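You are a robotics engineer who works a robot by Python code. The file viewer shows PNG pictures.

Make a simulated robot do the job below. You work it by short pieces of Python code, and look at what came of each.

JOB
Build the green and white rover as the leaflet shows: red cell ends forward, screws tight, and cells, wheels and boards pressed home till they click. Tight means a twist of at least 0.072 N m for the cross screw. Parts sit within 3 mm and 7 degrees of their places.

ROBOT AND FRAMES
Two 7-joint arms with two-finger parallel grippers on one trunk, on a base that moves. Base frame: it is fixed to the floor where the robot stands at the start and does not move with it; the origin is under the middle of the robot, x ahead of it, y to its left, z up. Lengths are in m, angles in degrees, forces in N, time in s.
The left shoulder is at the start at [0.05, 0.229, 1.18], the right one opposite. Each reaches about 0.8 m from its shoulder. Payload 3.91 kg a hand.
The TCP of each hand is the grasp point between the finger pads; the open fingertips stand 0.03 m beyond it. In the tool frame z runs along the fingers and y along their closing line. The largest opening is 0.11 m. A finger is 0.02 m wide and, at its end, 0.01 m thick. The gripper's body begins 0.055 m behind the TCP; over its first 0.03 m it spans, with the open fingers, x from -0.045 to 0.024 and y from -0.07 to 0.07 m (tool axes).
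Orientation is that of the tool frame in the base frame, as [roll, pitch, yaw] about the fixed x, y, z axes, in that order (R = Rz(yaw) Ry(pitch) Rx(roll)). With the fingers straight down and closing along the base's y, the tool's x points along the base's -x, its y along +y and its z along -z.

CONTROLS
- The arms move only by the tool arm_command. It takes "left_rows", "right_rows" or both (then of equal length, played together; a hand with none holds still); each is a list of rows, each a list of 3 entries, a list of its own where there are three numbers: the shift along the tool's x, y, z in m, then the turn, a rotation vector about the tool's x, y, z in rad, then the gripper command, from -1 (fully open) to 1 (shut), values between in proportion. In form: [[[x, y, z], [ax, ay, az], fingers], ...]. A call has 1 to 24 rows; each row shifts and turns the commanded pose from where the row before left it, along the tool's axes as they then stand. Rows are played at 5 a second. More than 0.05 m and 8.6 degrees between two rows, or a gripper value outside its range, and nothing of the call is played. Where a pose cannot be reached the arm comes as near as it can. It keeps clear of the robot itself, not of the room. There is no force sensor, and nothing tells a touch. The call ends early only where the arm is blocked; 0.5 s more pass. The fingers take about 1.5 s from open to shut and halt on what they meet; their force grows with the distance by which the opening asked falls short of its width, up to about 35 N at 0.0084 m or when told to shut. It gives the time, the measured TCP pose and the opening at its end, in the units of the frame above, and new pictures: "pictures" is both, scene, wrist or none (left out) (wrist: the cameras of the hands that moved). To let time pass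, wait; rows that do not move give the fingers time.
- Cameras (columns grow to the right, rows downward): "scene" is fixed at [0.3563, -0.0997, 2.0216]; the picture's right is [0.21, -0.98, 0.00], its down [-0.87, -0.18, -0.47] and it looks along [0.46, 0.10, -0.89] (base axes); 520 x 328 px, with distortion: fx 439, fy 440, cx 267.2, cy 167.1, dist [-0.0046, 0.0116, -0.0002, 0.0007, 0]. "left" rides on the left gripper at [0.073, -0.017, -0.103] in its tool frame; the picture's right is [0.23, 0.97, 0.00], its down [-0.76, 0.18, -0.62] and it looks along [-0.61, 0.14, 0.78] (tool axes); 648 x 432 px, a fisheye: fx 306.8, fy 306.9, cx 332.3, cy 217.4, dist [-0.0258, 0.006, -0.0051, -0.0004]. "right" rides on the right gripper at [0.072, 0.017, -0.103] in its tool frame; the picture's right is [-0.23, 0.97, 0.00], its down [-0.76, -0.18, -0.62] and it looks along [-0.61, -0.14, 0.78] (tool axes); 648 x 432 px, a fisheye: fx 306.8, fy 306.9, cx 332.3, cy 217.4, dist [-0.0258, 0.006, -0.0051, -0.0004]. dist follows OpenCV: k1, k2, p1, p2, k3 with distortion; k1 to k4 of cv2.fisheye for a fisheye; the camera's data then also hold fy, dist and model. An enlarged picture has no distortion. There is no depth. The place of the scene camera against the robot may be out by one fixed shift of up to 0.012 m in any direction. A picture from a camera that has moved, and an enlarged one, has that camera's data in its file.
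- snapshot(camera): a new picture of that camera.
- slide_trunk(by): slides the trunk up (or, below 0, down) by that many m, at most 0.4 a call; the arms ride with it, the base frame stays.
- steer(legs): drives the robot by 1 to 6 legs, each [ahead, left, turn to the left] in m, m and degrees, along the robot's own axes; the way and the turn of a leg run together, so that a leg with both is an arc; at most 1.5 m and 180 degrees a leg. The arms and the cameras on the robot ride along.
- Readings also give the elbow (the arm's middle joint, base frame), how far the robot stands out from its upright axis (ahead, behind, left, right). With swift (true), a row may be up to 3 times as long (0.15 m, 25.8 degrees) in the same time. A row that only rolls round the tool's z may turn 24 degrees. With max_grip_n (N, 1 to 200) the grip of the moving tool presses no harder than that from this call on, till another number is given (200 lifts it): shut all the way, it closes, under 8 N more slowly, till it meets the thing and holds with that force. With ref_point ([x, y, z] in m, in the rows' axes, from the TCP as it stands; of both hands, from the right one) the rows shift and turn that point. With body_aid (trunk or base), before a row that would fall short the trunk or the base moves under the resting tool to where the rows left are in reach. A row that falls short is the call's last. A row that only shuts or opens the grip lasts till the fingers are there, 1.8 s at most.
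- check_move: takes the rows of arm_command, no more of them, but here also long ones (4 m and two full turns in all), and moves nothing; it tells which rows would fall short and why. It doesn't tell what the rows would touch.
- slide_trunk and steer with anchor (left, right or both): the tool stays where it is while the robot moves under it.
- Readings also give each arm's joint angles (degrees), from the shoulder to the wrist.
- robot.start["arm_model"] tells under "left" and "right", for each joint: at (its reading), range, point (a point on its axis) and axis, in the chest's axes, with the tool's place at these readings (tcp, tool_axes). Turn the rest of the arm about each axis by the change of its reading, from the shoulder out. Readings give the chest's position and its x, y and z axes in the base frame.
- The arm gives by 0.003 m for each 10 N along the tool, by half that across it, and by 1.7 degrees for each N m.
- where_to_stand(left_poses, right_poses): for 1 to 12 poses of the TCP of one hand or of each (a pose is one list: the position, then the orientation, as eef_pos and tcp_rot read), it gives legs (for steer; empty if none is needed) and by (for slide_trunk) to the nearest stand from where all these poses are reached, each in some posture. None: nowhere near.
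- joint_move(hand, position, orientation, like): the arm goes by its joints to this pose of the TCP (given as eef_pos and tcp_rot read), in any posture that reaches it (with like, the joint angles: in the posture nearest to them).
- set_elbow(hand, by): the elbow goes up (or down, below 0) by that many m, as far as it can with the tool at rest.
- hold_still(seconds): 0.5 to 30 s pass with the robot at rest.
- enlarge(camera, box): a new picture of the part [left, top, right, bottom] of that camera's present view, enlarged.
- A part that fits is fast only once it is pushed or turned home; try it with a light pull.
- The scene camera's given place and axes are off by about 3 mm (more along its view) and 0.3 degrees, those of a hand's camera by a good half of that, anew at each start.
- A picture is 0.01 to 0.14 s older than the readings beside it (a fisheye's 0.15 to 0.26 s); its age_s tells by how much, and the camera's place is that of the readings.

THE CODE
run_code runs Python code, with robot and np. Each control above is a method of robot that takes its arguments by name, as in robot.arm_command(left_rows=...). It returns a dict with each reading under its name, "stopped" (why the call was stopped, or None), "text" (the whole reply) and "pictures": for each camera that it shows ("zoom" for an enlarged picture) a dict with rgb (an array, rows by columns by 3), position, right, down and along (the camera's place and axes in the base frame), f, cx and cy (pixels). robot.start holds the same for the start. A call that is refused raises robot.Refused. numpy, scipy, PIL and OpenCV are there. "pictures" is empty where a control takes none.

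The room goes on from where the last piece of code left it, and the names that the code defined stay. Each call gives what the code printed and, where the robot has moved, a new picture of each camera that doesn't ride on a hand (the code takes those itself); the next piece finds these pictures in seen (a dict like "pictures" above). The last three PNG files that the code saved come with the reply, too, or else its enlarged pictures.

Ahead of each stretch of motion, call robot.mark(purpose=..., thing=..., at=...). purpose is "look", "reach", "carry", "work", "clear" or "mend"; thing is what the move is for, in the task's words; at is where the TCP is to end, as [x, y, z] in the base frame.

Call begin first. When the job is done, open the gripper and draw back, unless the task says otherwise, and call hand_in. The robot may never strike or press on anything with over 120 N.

Request:
begin()

```text
The code runs in /workdir/runs/start0.
t: 0.0
left_eef_pos: [0.3934, 0.1385, 1.2272]
left_tcp_rot: [-179.9, 0.0, -179.9]
left_width: 0.1099
left_joint angles: [113.7, 35.0, -75.5, 98.8, -64.5, 113.3, -108.2]
left_elbow: [0.2894, 0.3904, 1.2899]
right_eef_pos: [0.318, -0.1518, 1.1722]
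right_tcp_rot: [180.0, -0.1, 179.9]
right_width: 0.1101
right_joint angles: [106.4, 43.7, -69.7, 121.6, -61.9, 109.4, -95.1]
right_elbow: [0.2771, -0.4286, 1.2551]
trunk travel left (down, up): [-0.4, 0.103]
robot x, y, heading: [0.0005, 0.0012, 0.1]
stands out: [0.438, 0.295, 0.458, 0.497]
chest position: [0.0001, -0.0004, 1.1799]
chest axes: [[1.0, 0.0, 0.0], [0.0, 1.0, 0.0], [0.0, 0.0, 1.0]]
at 0 s; pictures: scene
```

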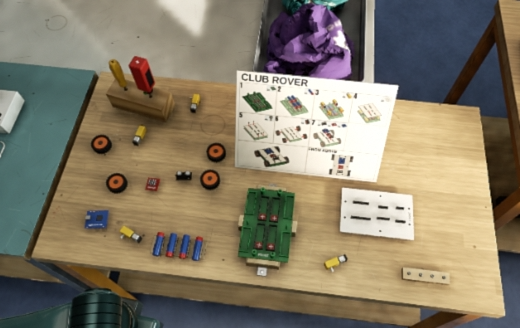

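```python
import json
print(robot.start.keys())
print(robot.start['text'])
print({k:(v if k!='rgb' else v.shape) for k,v in robot.start['pictures']['scene'].items()})
print(robot.start['arm_model'])
r=robot.enlarge(camera='scene', box=[230,65,400,185])
print({k:(v if k!='rgb' else v.shape) for k,v in r['pictures']['zoom'].items()})
```

```text
dict_keys(['stopped', 'text', 't', 'left_eef_pos', 'left_tcp_rot', 'left_width', 'left_joint angles', 'left_elbow', 'right_eef_pos', 'right_tcp_rot', 'right_width', 'right_joint angles', 'right_elbow', 'trunk travel left (down, up)', 'robot x, y, heading', 'stands out', 'chest position', 'chest axes', 'pictures', 'arm_model'])
t: 0.0
left_eef_pos: [0.3934, 0.1385, 1.2272]
left_tcp_rot: [-179.9, 0.0, -179.9]
left_width: 0.1099
left_joint angles: [113.7, 35.0, -75.5, 98.8, -64.5, 113.3, -108.2]
left_elbow: [0.2894, 0.3904, 1.2899]
right_eef_pos: [0.318, -0.1518, 1.1722]
right_tcp_rot: [180.0, -0.1, 179.9]
right_width: 0.1101
right_joint angles: [106.4, 43.7, -69.7, 121.6, -61.9, 109.4, -95.1]
right_elbow: [0.2771, -0.4286, 1.2551]
trunk travel left (down, up): [-0.4, 0.103]
robot x, y, heading: [0.0005, 0.0012, 0.1]
stands out: [0.438, 0.295, 0.458, 0.497]
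chest position: [0.0001, -0.0004, 1.1799]
chest axes: [[1.0, 0.0, 0.0], [0.0, 1.0, 0.0], [0.0, 0.0, 1.0]]
{'position': array([ 0.3563, -0.0997,  2.0216]), 'right': array([ 0.2065, -0.9785,  0.    ]), 'down': array([-0.8659, -0.1827, -0.4657]), 'along': array([ 0.4556,  0.0961, -0.885 ]), 'f': 439.0, 'cx': 267.2, 'cy': 167.1, 'fy': 440.0, 'dist': array([-0.0046,  0.0116, -0.0002,  0.0007,  0.    ]), 'model': 'radial', 'age_s': 0.017, 'rgb': (328, 520, 3)}
{'left': {'at': [113.72, 34.98, -75.51, 98.77, -64.51, 113.3, -108.21], 'range': [[-66.0, 170.0], [-23.0, 147.0], [-147.0, 147.0], [2.0, 144.0], [-164.0, 164.0], [-115.0, 115.0], [-172.0, 172.0]], 'point': [[0.05, 0.1646, 0.0], [0.05, 0.229, 0.0], [0.1198, 0.2823, 0.0307], [0.2907, 0.3909, 0.1112], [0.3344, 0.3161, 0.1572], [0.3933, 0.1383, 0.2382], [0.3933, 0.1383, 0.1832]], 'axis': [[0.0, -1.0, 0.0], [-0.4023, 0.0, 0.9155], [-0.7501, -0.5733, -0.3297], [0.5209, -0.205, -0.8287], [-0.2883, 0.8714, -0.3968], [0.9494, 0.314, -0.0003], [-0.0002, 0.0014, 1.0]], 'slides': [False, False, False, False, False, False, False], 'tcp': [0.3933, 0.1381, 0.0482], 'tool_axes': [[-1.0, -0.0016, -0.0002], [-0.0016, 1.0, -0.0014], [0.0002, -0.0014, -1.0]]}, 'right': {'at': [106.39, 43.75, -69.71, 121.59, -61.94, 109.42, -95.08], 'range': [[-66.0, 170.0], [-23.0, 147.0], [-147.0, 147.0], [2.0, 144.0], [-164.0, 164.0], [-115.0, 115.0], [-172.0, 172.0]], 'point': [[0.05, -0.1646, 0.0], [0.05, -0.229, 0.0], [0.1145, -0.2933, 0.019], [0.2753, -0.4298, 0.0735], [0.3007, -0.3443, 0.1143], [0.3177, -0.1527, 0.1821], [0.3178, -0.1527, 0.1271]], 'axis': [[0.0, -1.0, 0.0], [0.2821, 0.0, -0.9594], [0.6931, -0.6915, 0.2038], [-0.4946, -0.2505, 0.8322], [0.0837, 0.9394, 0.3325], [-0.9961, 0.0888, -0.0001], [0.0001, -0.0001, -1.0]], 'slides': [False, False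, False, False, False, False, False], 'tcp': [0.3178, -0.1527, -0.0079], 'tool_axes': [[-1.0, 0.0003, -0.0001], [0.0003, 1.0, -0.0001], [0.0001, -0.0001, -1.0]]}}
{'position': array([ 0.3563, -0.0997,  2.0216]), 'right': array([ 0.2065, -0.9785,  0.    ]), 'down': array([-0.8659, -0.1827, -0.4657]), 'along': array([ 0.4556,  0.0961, -0.885 ]), 'f': 1199.7, 'cx': 129.4, 'cy': 278.4, 'age_s': 0.017, 'rgb': (327, 520, 3)}
at 0 s; pictures: 002_zoom.png
```

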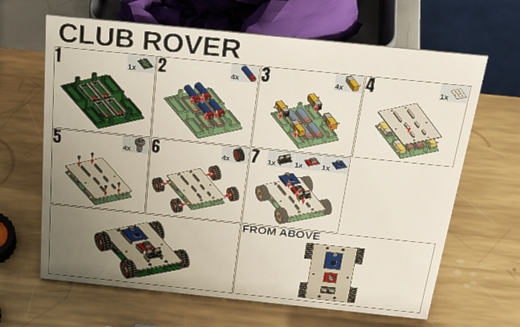

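```python
from PIL import Image
import cv2
def zoom(cam, box, name=None, scale=1):
    r=robot.enlarge(camera=cam, box=box)
    p=r['pictures']['zoom']
    if name:
        im=Image.fromarray(p['rgb'])
        if scale!=1: im=im.resize((int(im.width*scale),int(im.height*scale)),Image.LANCZOS)
        im.save(name)
    return p
a=zoom('scene',[238,78,320,120],'a.png',2)
b=zoom('scene',[310,82,392,124],'b.png',2)
c=zoom('scene',[238,106,320,148],'c.png',2)
print(a['rgb'].shape)
```

```text
(327, 520, 3)
at 0 s; pictures: a.png, b.png, c.png
```

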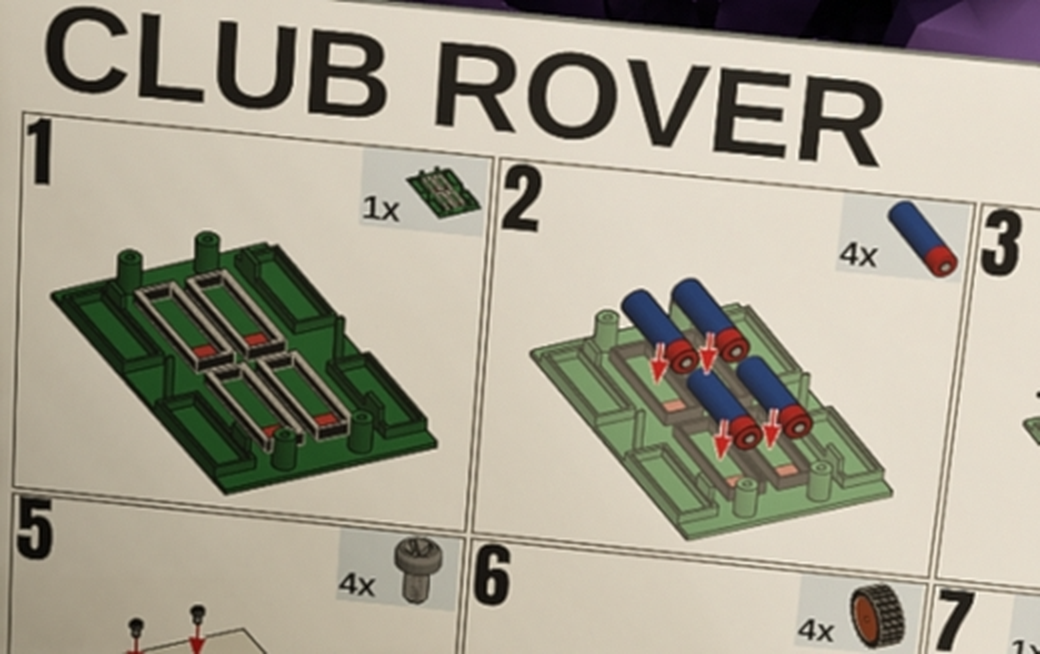

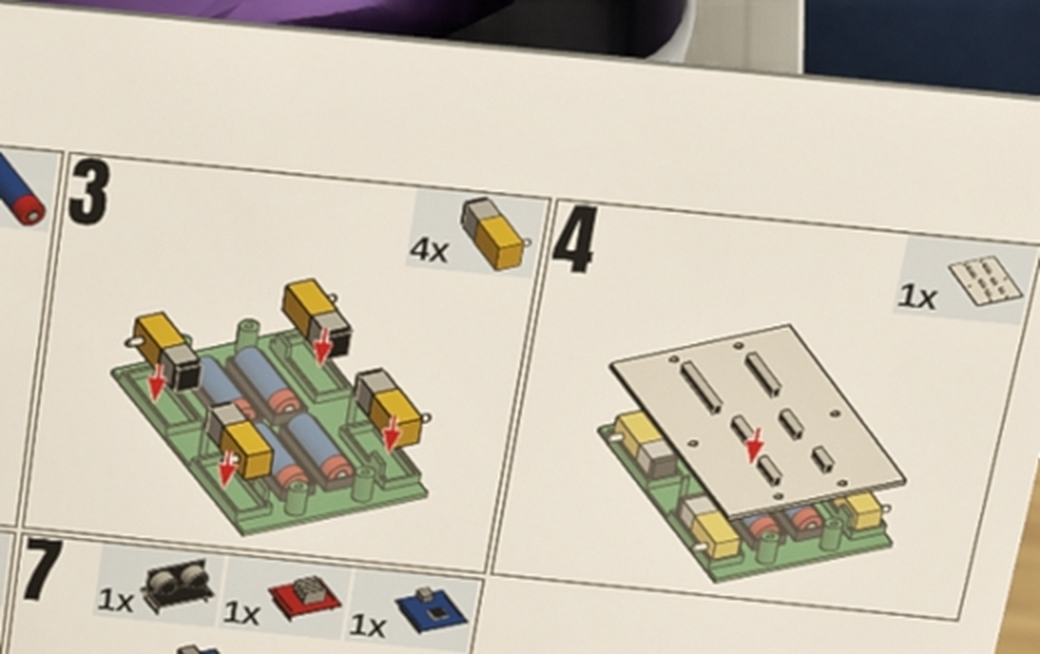

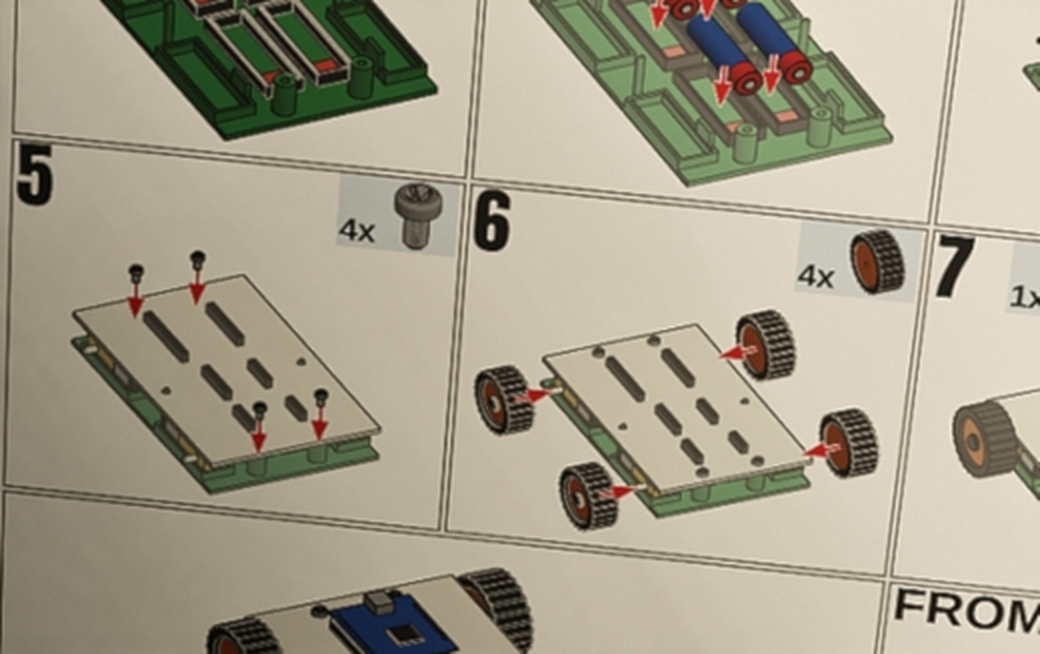

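```python
a=zoom('scene',[305,113,360,152],'a.png',2)
b=zoom('scene',[248,138,300,172],'b.png',2)
c=zoom('scene',[318,148,368,182],'c.png',2)
```

```text
at 0 s; pictures: a.png, b.png, c.png
```

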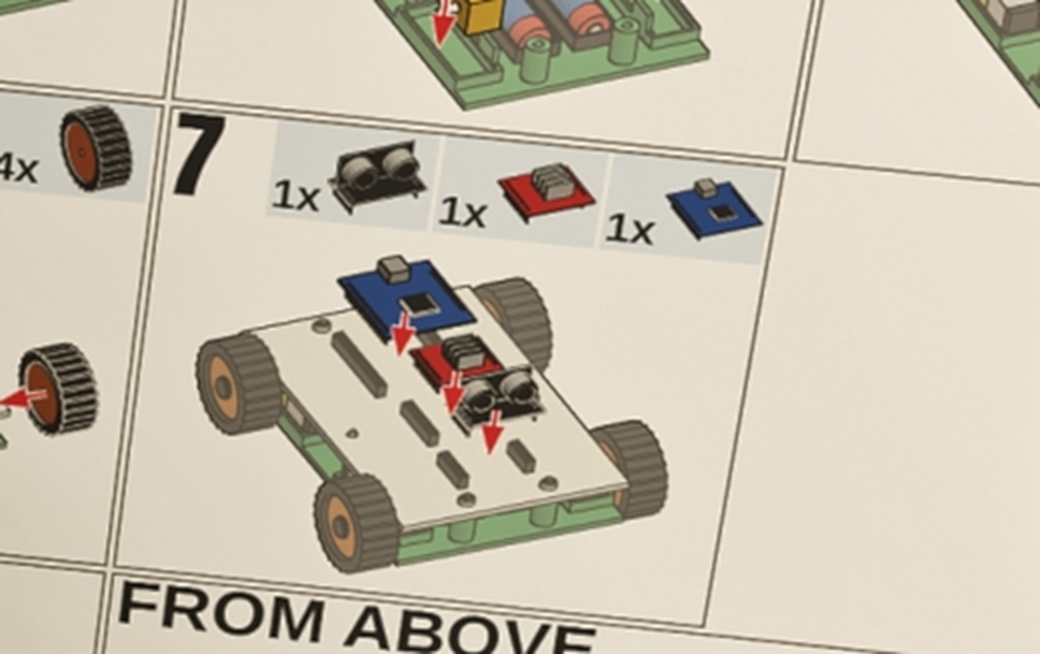

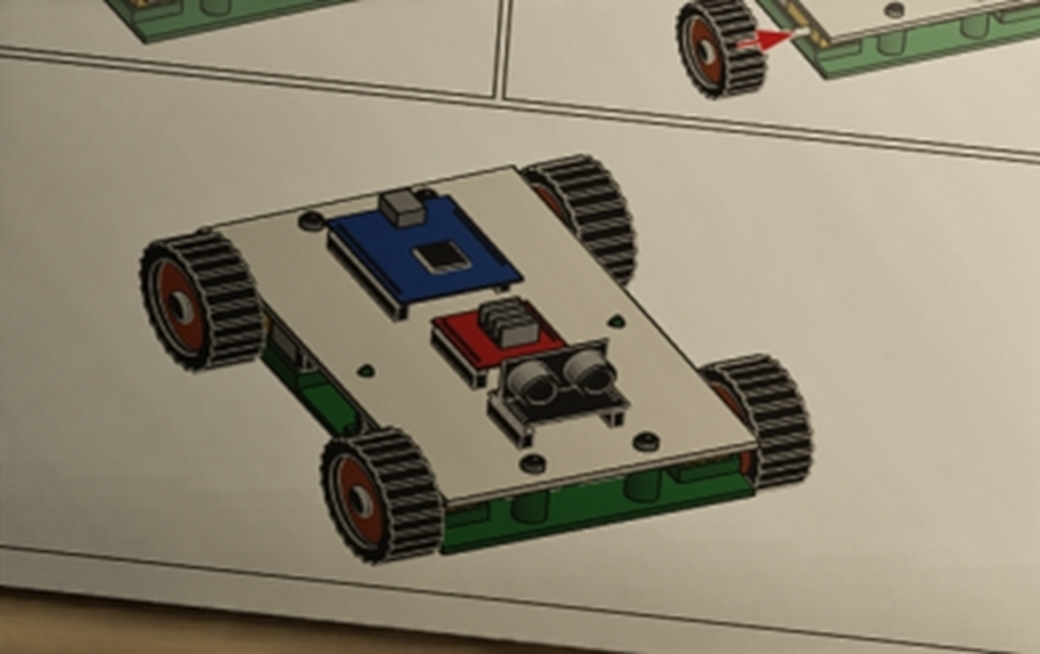

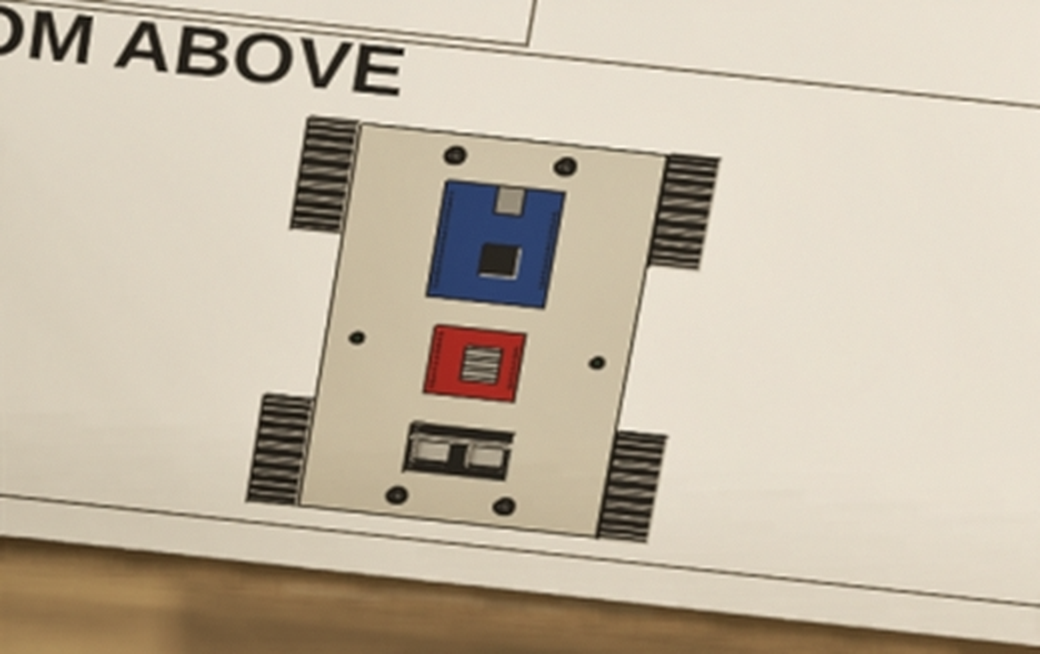

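```python
a=zoom('scene',[210,180,330,285],'a.png',2)
b=zoom('scene',[75,130,235,270],'b.png',2)
c=zoom('scene',[315,175,465,295],'c.png',2)
```

```text
at 0 s; pictures: a.png, b.png, c.png
```

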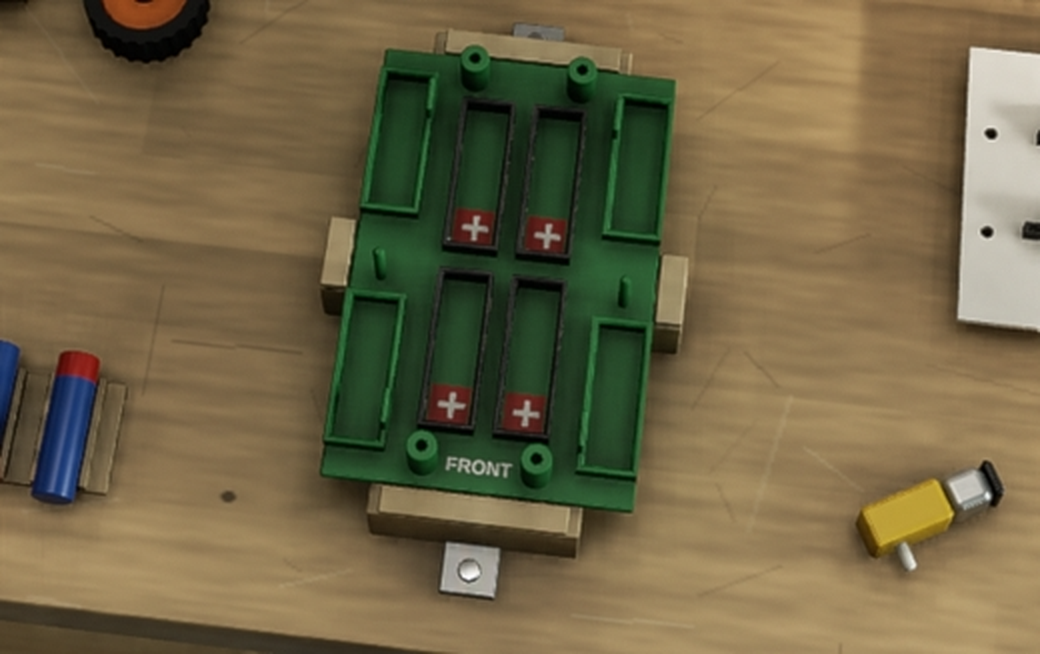

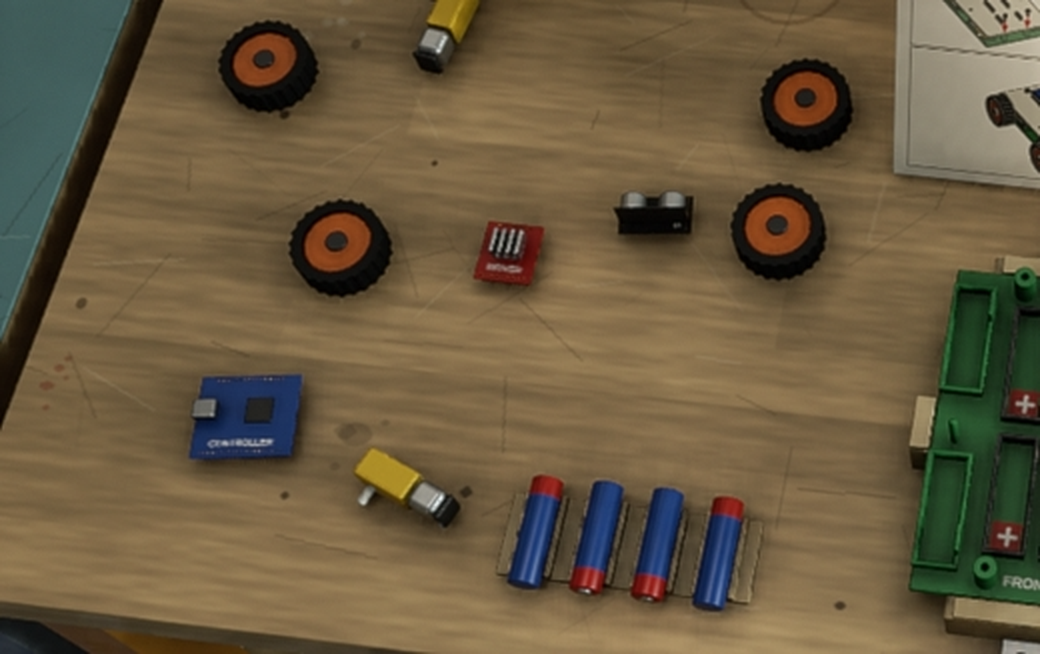

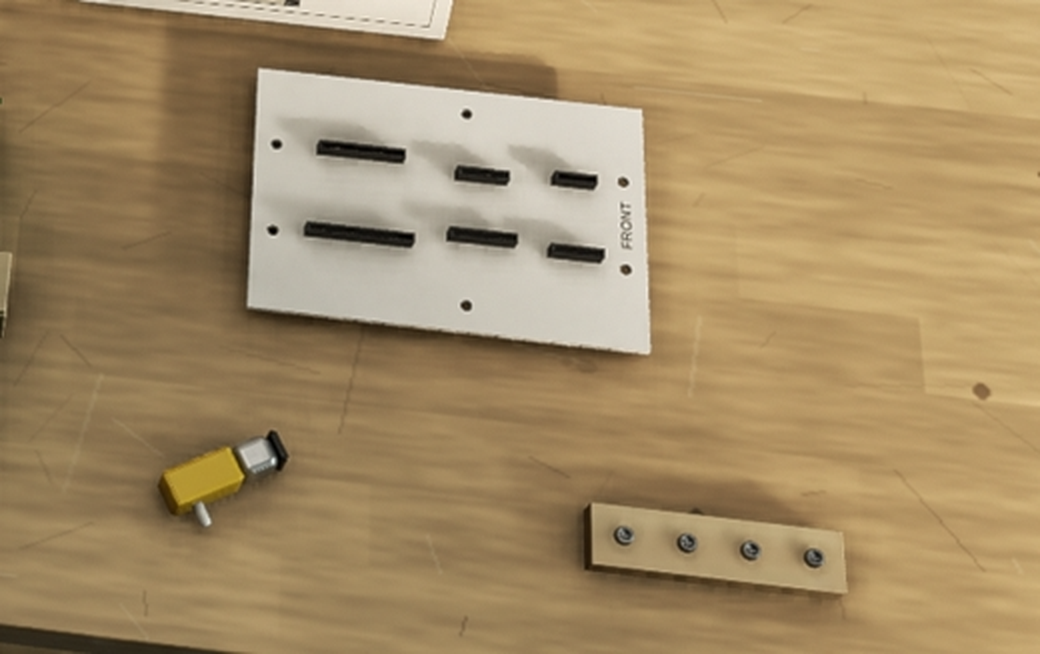

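```python
a=zoom('scene',[90,45,220,150],'a.png',2)
for cam,n in (('left','b.png'),('right','c.png')):
    r=robot.snapshot(camera=cam)
    p=r['pictures'][cam]
    print({k:(v if k!='rgb' else v.shape) for k,v in p.items()})
    Image.fromarray(p['rgb']).resize((1296,864),Image.LANCZOS).save(n)
```

```text
{'position': array([0.3201, 0.1215, 1.3312]), 'right': array([-0.229 ,  0.9734, -0.0013]), 'down': array([0.761 , 0.1798, 0.6233]), 'along': array([ 0.6069,  0.1418, -0.782 ]), 'f': 306.8, 'cx': 332.3, 'cy': 217.4, 'fy': 306.9, 'dist': array([-0.0258,  0.006 , -0.0051, -0.0004]), 'model': 'fisheye', 'age_s': 0.23, 'rgb': (432, 648, 3)}
{'position': array([ 0.2463, -0.1352,  1.2734]), 'right': array([ 2.271e-01,  9.739e-01, -8.000e-04]), 'down': array([ 0.762 , -0.1772,  0.6229]), 'along': array([ 0.6066, -0.1422, -0.7823]), 'f': 306.8, 'cx': 332.3, 'cy': 217.4, 'fy': 306.9, 'dist': array([-0.0258,  0.006 , -0.0051, -0.0004]), 'model': 'fisheye', 'age_s': 0.166, 'rgb': (432, 648, 3)}
at 0 s; pictures: a.png, b.png, c.png
```

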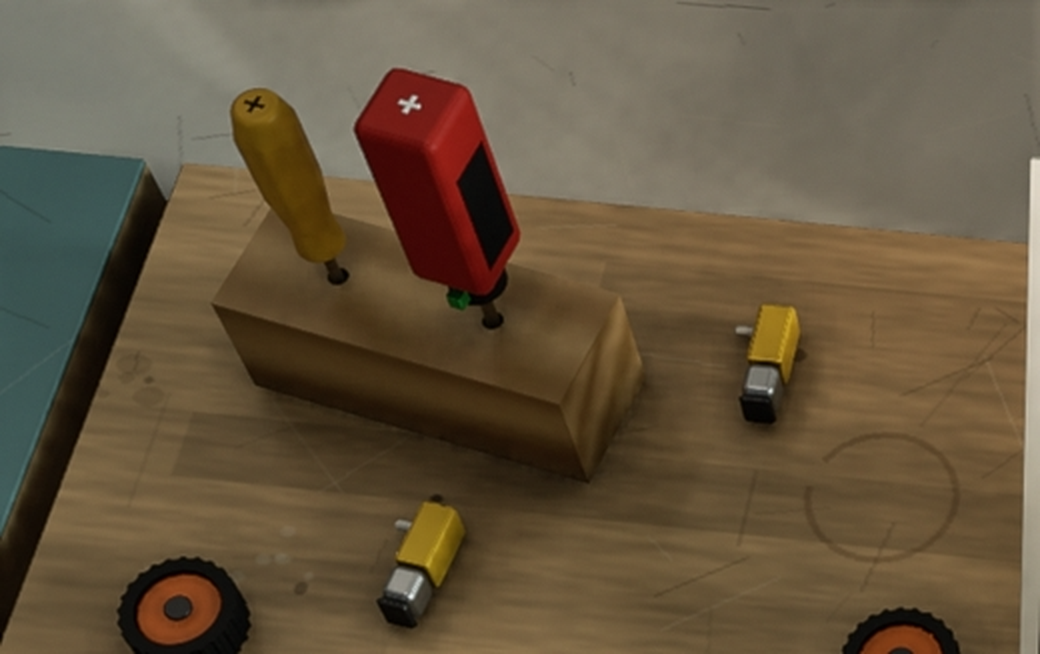

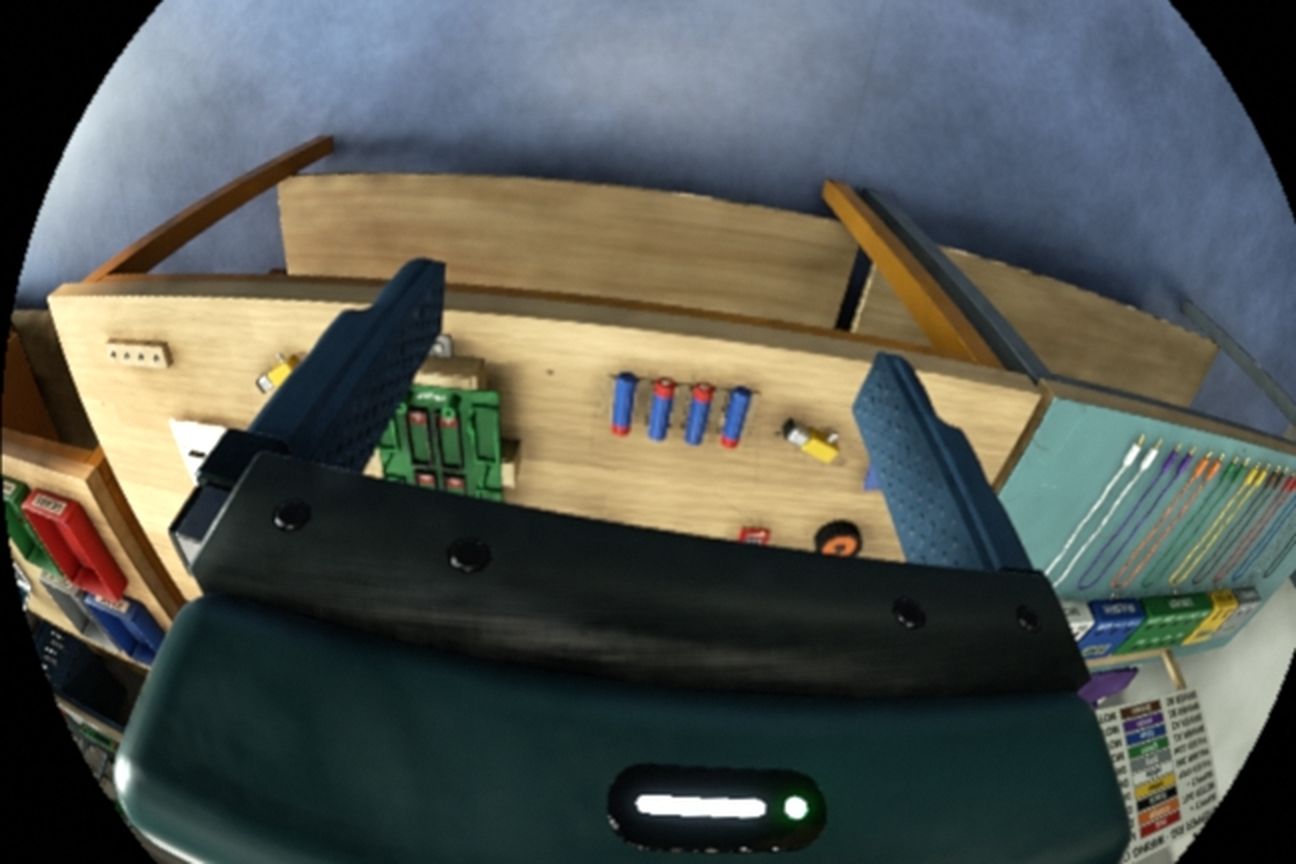

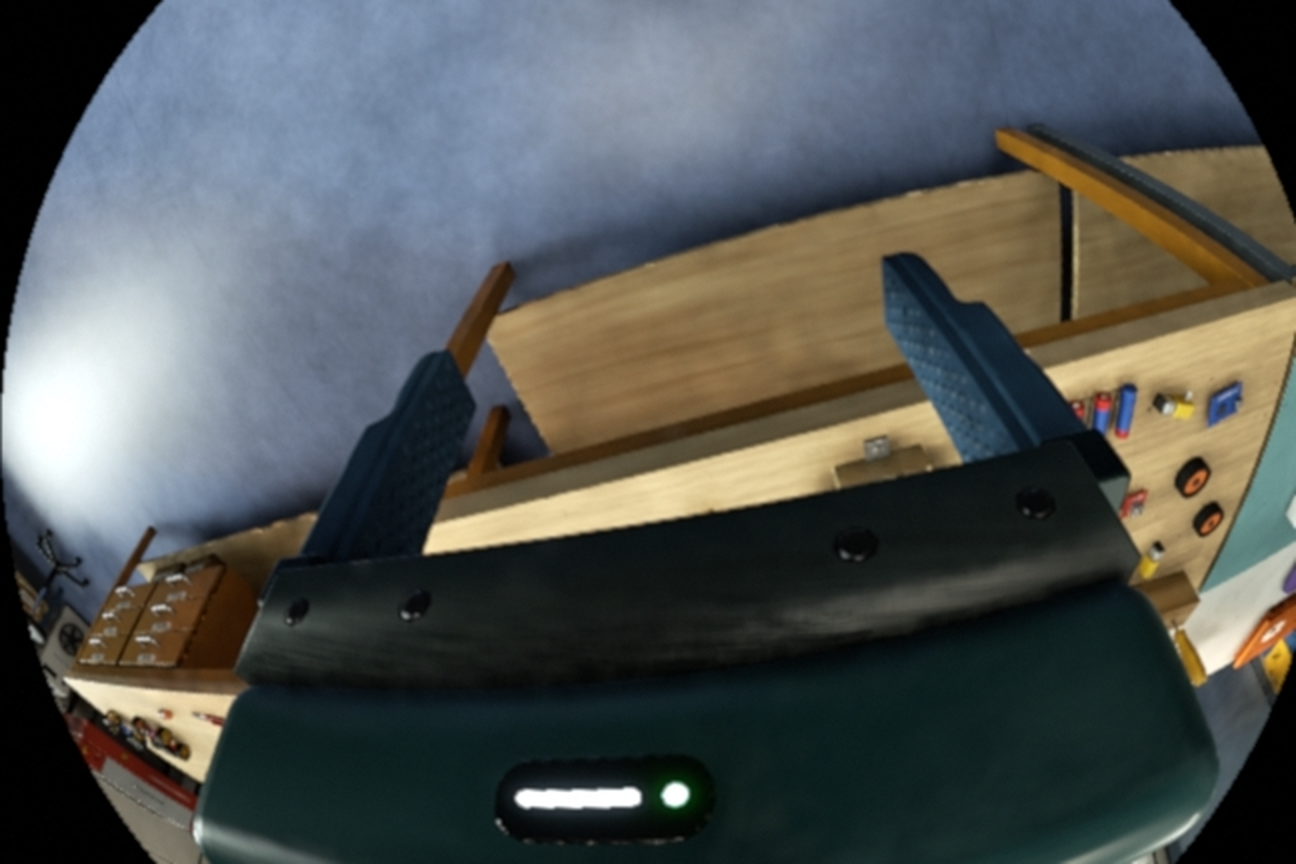

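```python
from scipy.spatial.transform import Rotation as Rot
def ray(p,u,v):
    model=p.get('model')
    fx=p['f']; fy=p.get('fy',p['f'])
    if model=='fisheye':
        K=np.array([[fx,0,p['cx']],[0,fy,p['cy']],[0,0,1.]])
        xd=(u-p['cx'])/fx; yd=(v-p['cy'])/fy
        td=np.hypot(xd,yd); k=p['dist']; th=td
        for _ in range(20):
            f=th*(1+k[0]*th**2+k[1]*th**4+k[2]*th**6+k[3]*th**8)-td
            df=1+3*k[0]*th**2+5*k[1]*th**4+7*k[2]*th**6+9*k[3]*th**8
            th-=f/df
        s=np.sin(th)/max(td,1e-9)
        c=np.array([xd*s,yd*s,np.cos(th)])
    elif model=='radial':
        K=np.array([[fx,0,p['cx']],[0,fy,p['cy']],[0,0,1.]])
        n=cv2.undistortPoints(np.array([[[u,v]]],float),K,np.array(p['dist'],float))[0,0]
        c=np.array([n[0],n[1],1.])
    else:
        c=np.array([(u-p['cx'])/fx,(v-p['cy'])/fy,1.])
    d=c[0]*np.array(p['right'])+c[1]*np.array(p['down'])+c[2]*np.array(p['along'])
    return np.array(p['position'],float), d/np.linalg.norm(d)
def proj(p,X):
    d=np.array(X,float)-np.array(p['position'])
    M=np.array([p['right'],p['down'],p['along']])
    c=np.linalg.solve(M.T,d)
    fx=p['f']; fy=p.get('fy',p['f'])
    if p.get('model')=='fisheye':
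        r=np.hypot(c[0],c[1]); th=np.arctan2(r,c[2]); k=p['dist']
        td=th*(1+k[0]*th**2+k[1]*th**4+k[2]*th**6+k[3]*th**8)
        return np.array([p['cx']+fx*td*c[0]/max(r,1e-9),p['cy']+fy*td*c[1]/max(r,1e-9)])
    if p.get('model')=='radial':
        K=np.array([[fx,0,p['cx']],[0,fy,p['cy']],[0,0,1.]])
        return cv2.projectPoints(c.reshape(1,3),np.zeros(3),np.zeros(3),K,np.array(p['dist'],float))[0][0,0]
    return np.array([p['cx']+fx*c[0]/c[2],p['cy']+fy*c[1]/c[2]])
def onz(p,u,v,z):
    o,d=ray(p,u,v); return o+d*(z-o[2])/d[2]
def tri(rays):
    A=np.zeros((3,3));b=np.zeros(3)
    for o,d in rays:
        P=np.eye(3)-np.outer(d,d);A+=P;b+=P@o
    X=np.linalg.solve(A,b)
    return X,[float(np.linalg.norm(np.cross(X-o,d))) for o,d in rays]
np.set_printoptions(precision=4,suppress=True,linewidth=150)
za=zoom('scene',[102,52,168,104],'a.png',2)
zb=zoom('scene',[398,260,454,290],'b.png',2)
zc=zoom('left',[290,170,430,240],'c.png',2)
print(zc['rgb'].shape, zc['f'])
```

```text
(648, 648, 3) 1368.3
at 0 s; pictures: a.png, b.png, c.png
```

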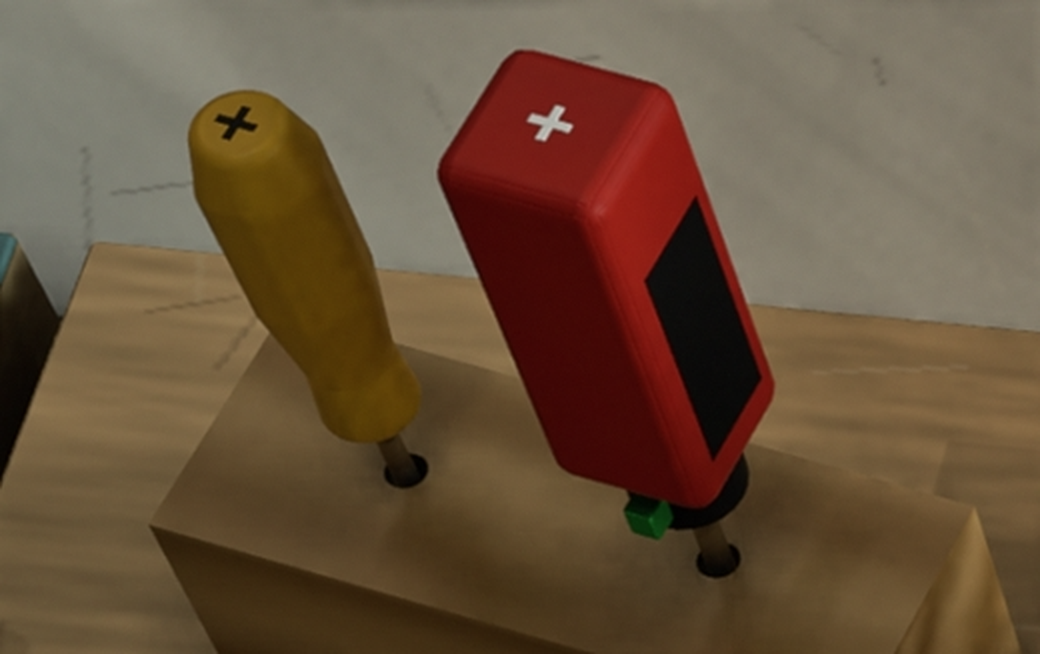

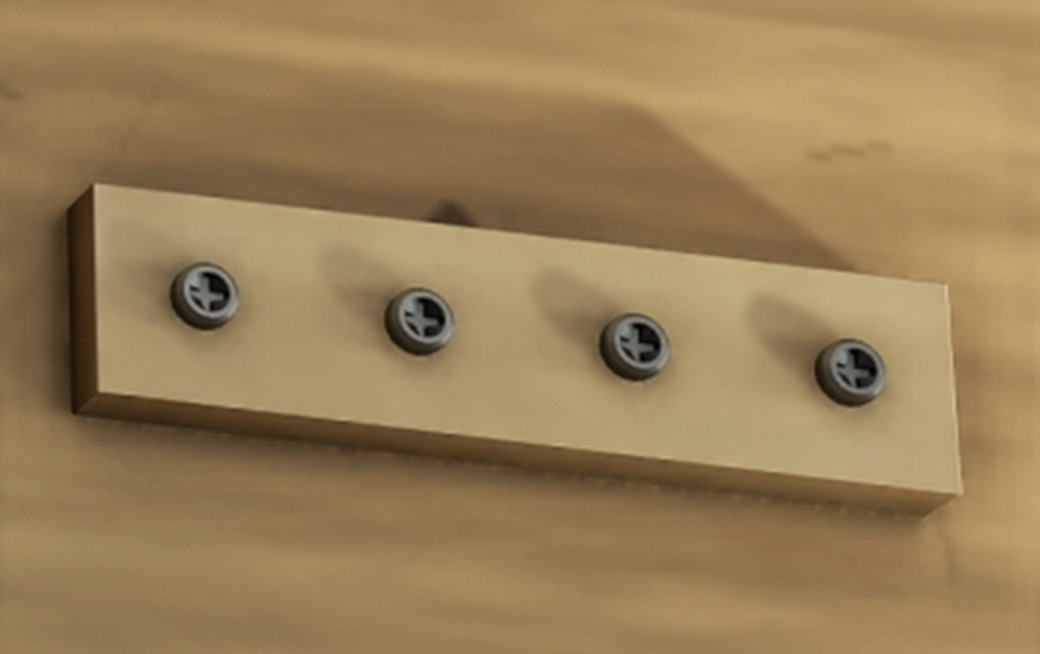

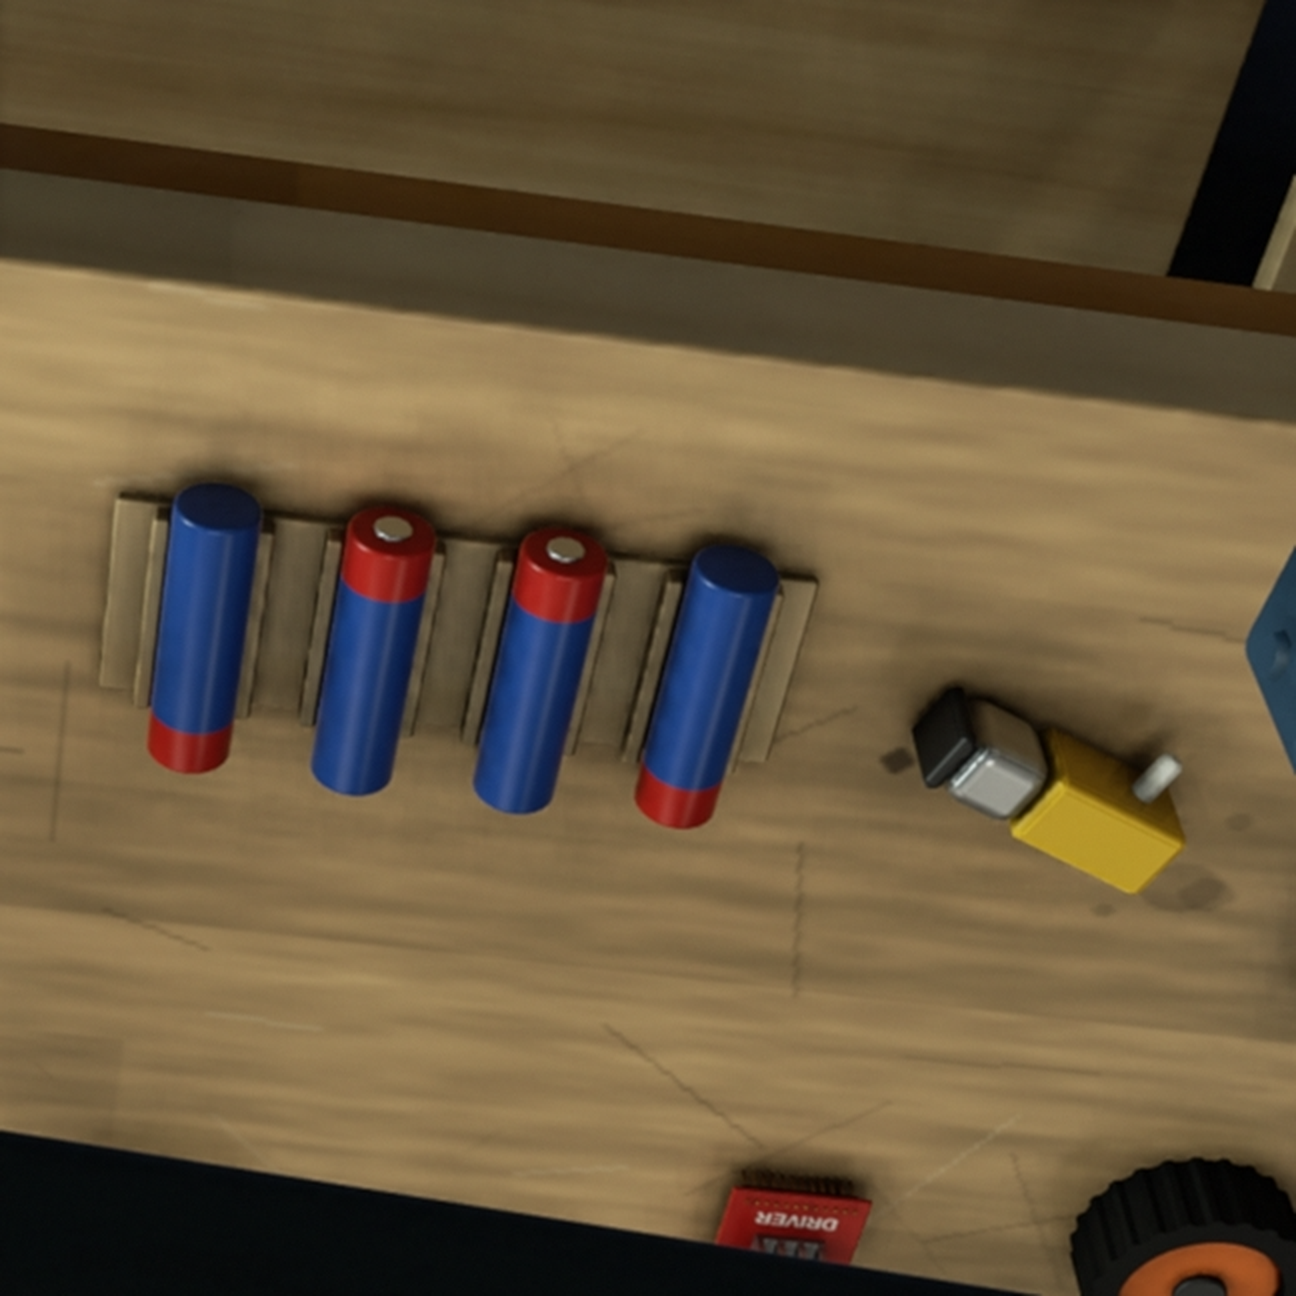

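```python
from PIL import ImageDraw, ImageFont
def snap(cam):
    return robot.snapshot(camera=cam)['pictures'][cam]
def projN(p,X):
    X=np.asarray(X,float); d=X-np.array(p['position'])
    M=np.array([p['right'],p['down'],p['along']])
    c=d@np.linalg.inv(M)
    fx=p['f']; fy=p.get('fy',p['f'])
    if p.get('model')=='fisheye':
        r=np.hypot(c[...,0],c[...,1]); th=np.arctan2(r,c[...,2]); k=p['dist']
        td=th*(1+k[0]*th**2+k[1]*th**4+k[2]*th**6+k[3]*th**8)
        r=np.maximum(r,1e-9)
        return np.stack([p['cx']+fx*td*c[...,0]/r,p['cy']+fy*td*c[...,1]/r],-1)
    x=c[...,0]/c[...,2]; y=c[...,1]/c[...,2]
    if p.get('model')=='radial':
        k1,k2,p1,p2,k3=p['dist']; r2=x*x+y*y; s=1+k1*r2+k2*r2**2+k3*r2**3
        x,y=x*s+2*p1*x*y+p2*(r2+2*x*x), y*s+p1*(r2+2*y*y)+2*p2*x*y
    return np.stack([p['cx']+fx*x,p['cy']+fy*y],-1)
def zoom_at(cam,X,half,base=None):
    # enlarge about the 3d point X, with half-size (m)
    p=base or snap(cam)
    X=np.array(X,float)
    uv=projN(p,X); dist=np.linalg.norm(X-p['position'])
    h=half/dist*p['f']
    if p.get('model')=='radial':
        dd=(X-p['position'])@np.array(p['along']); h=half/dd*p['f']
    H,W=p['rgb'].shape[:2]
    box=[max(0,uv[0]-h),max(0,uv[1]-h),min(W,uv[0]+h),min(H,uv[1]+h)]
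    return robot.enlarge(camera=cam,box=[int(round(b)) for b in box])['pictures']['zoom']
def ortho(p,c,half,z,res=0.00025):
    # up=+x, left=+y
    hx,hy=(half if np.iterable(half) else (half,half))
    nx=int(round(2*hx/res)); ny=int(round(2*hy/res))
    xs=c[0]+hx-(np.arange(nx)+0.5)*res; ys=c[1]+hy-(np.arange(ny)+0.5)*res
    G=np.stack([np.repeat(xs[:,None],ny,1),np.repeat(ys[None,:],nx,0),np.full((nx,ny),z)],-1)
    uv=projN(p,G).astype(np.float32)
    return cv2.remap(p['rgb'],uv[...,0],uv[...,1],cv2.INTER_CUBIC)
zs=zoom('scene',[120,205,240,281])
zl=zc
print({k:(v if k!='rgb' else v.shape) for k,v in zl.items()})
# dark spot near the motor: left zoom (897,761)/2 ; scene: find
Image.fromarray(zs['rgb']).resize((1040,654),Image.LANCZOS).save('a.png')
```

```text
{'position': array([0.3201, 0.1215, 1.3312]), 'right': array([-0.229 ,  0.9734, -0.0013]), 'down': array([0.761 , 0.1798, 0.6233]), 'along': array([ 0.6069,  0.1418, -0.782 ]), 'f': 1368.3, 'cx': 191.2, 'cy': 382.2, 'age_s': 0.23, 'rgb': (648, 648, 3)}
at 0 s; pictures: a.png
```

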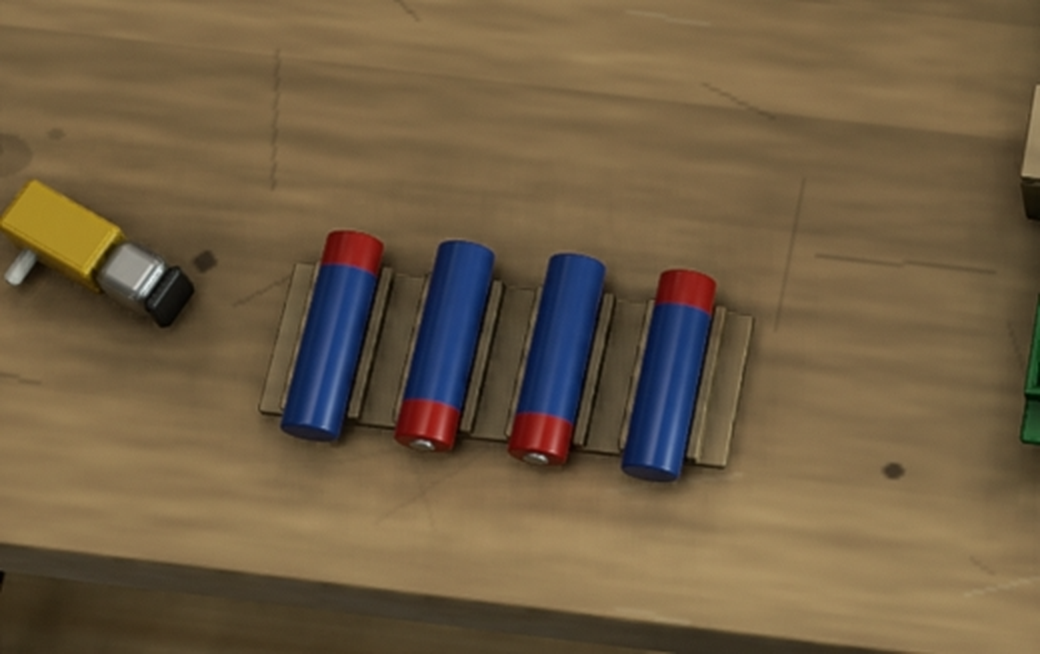

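```python
def P2(u,v,s=2): return ((u+0.5)/s-0.5,(v+0.5)/s-0.5)
pairs=[((205,261),(897,761)),((273,188),(801,843)),((423,444),(393,528)),((537,458),(566,549)),((56,134),(1103,909)),((234,305),(856,708))]
for a,b in [pairs[0],pairs[1],(pairs[2][0],pairs[3][1]),(pairs[3][0],pairs[2][1]),pairs[4],pairs[5]]:
    print(tri([ray(zs,*P2(*a)),ray(zl,*P2(*b))]))
zl2=zoom('left',[180,150,290,260],'a.png',1.5)
zr2=zoom('right',[400,190,480,260],'b.png',1.5)
zr3=zoom('right',[520,170,630,280],'c.png',1.5)
```

```text
(array([0.686 , 0.3319, 0.8219]), [0.0005486410318186717, 0.0005486410318185718])
(array([0.7147, 0.3176, 0.8231]), [0.0003892575778534679, 0.00038925757785344283])
(array([0.6391, 0.2378, 0.8327]), [0.0007017565802306391, 0.0007017565802306555])
(array([0.6416, 0.1998, 0.8344]), [0.0011805827530775492, 0.0011805827530775397])
(array([0.7175, 0.396 , 0.8236]), [0.0013050124681152962, 0.0013050124681152832])
(array([0.6739, 0.3176, 0.821 ]), [0.0003973569598784651, 0.00039735695987832615])
at 0 s; pictures: a.png, b.png, c.png
```

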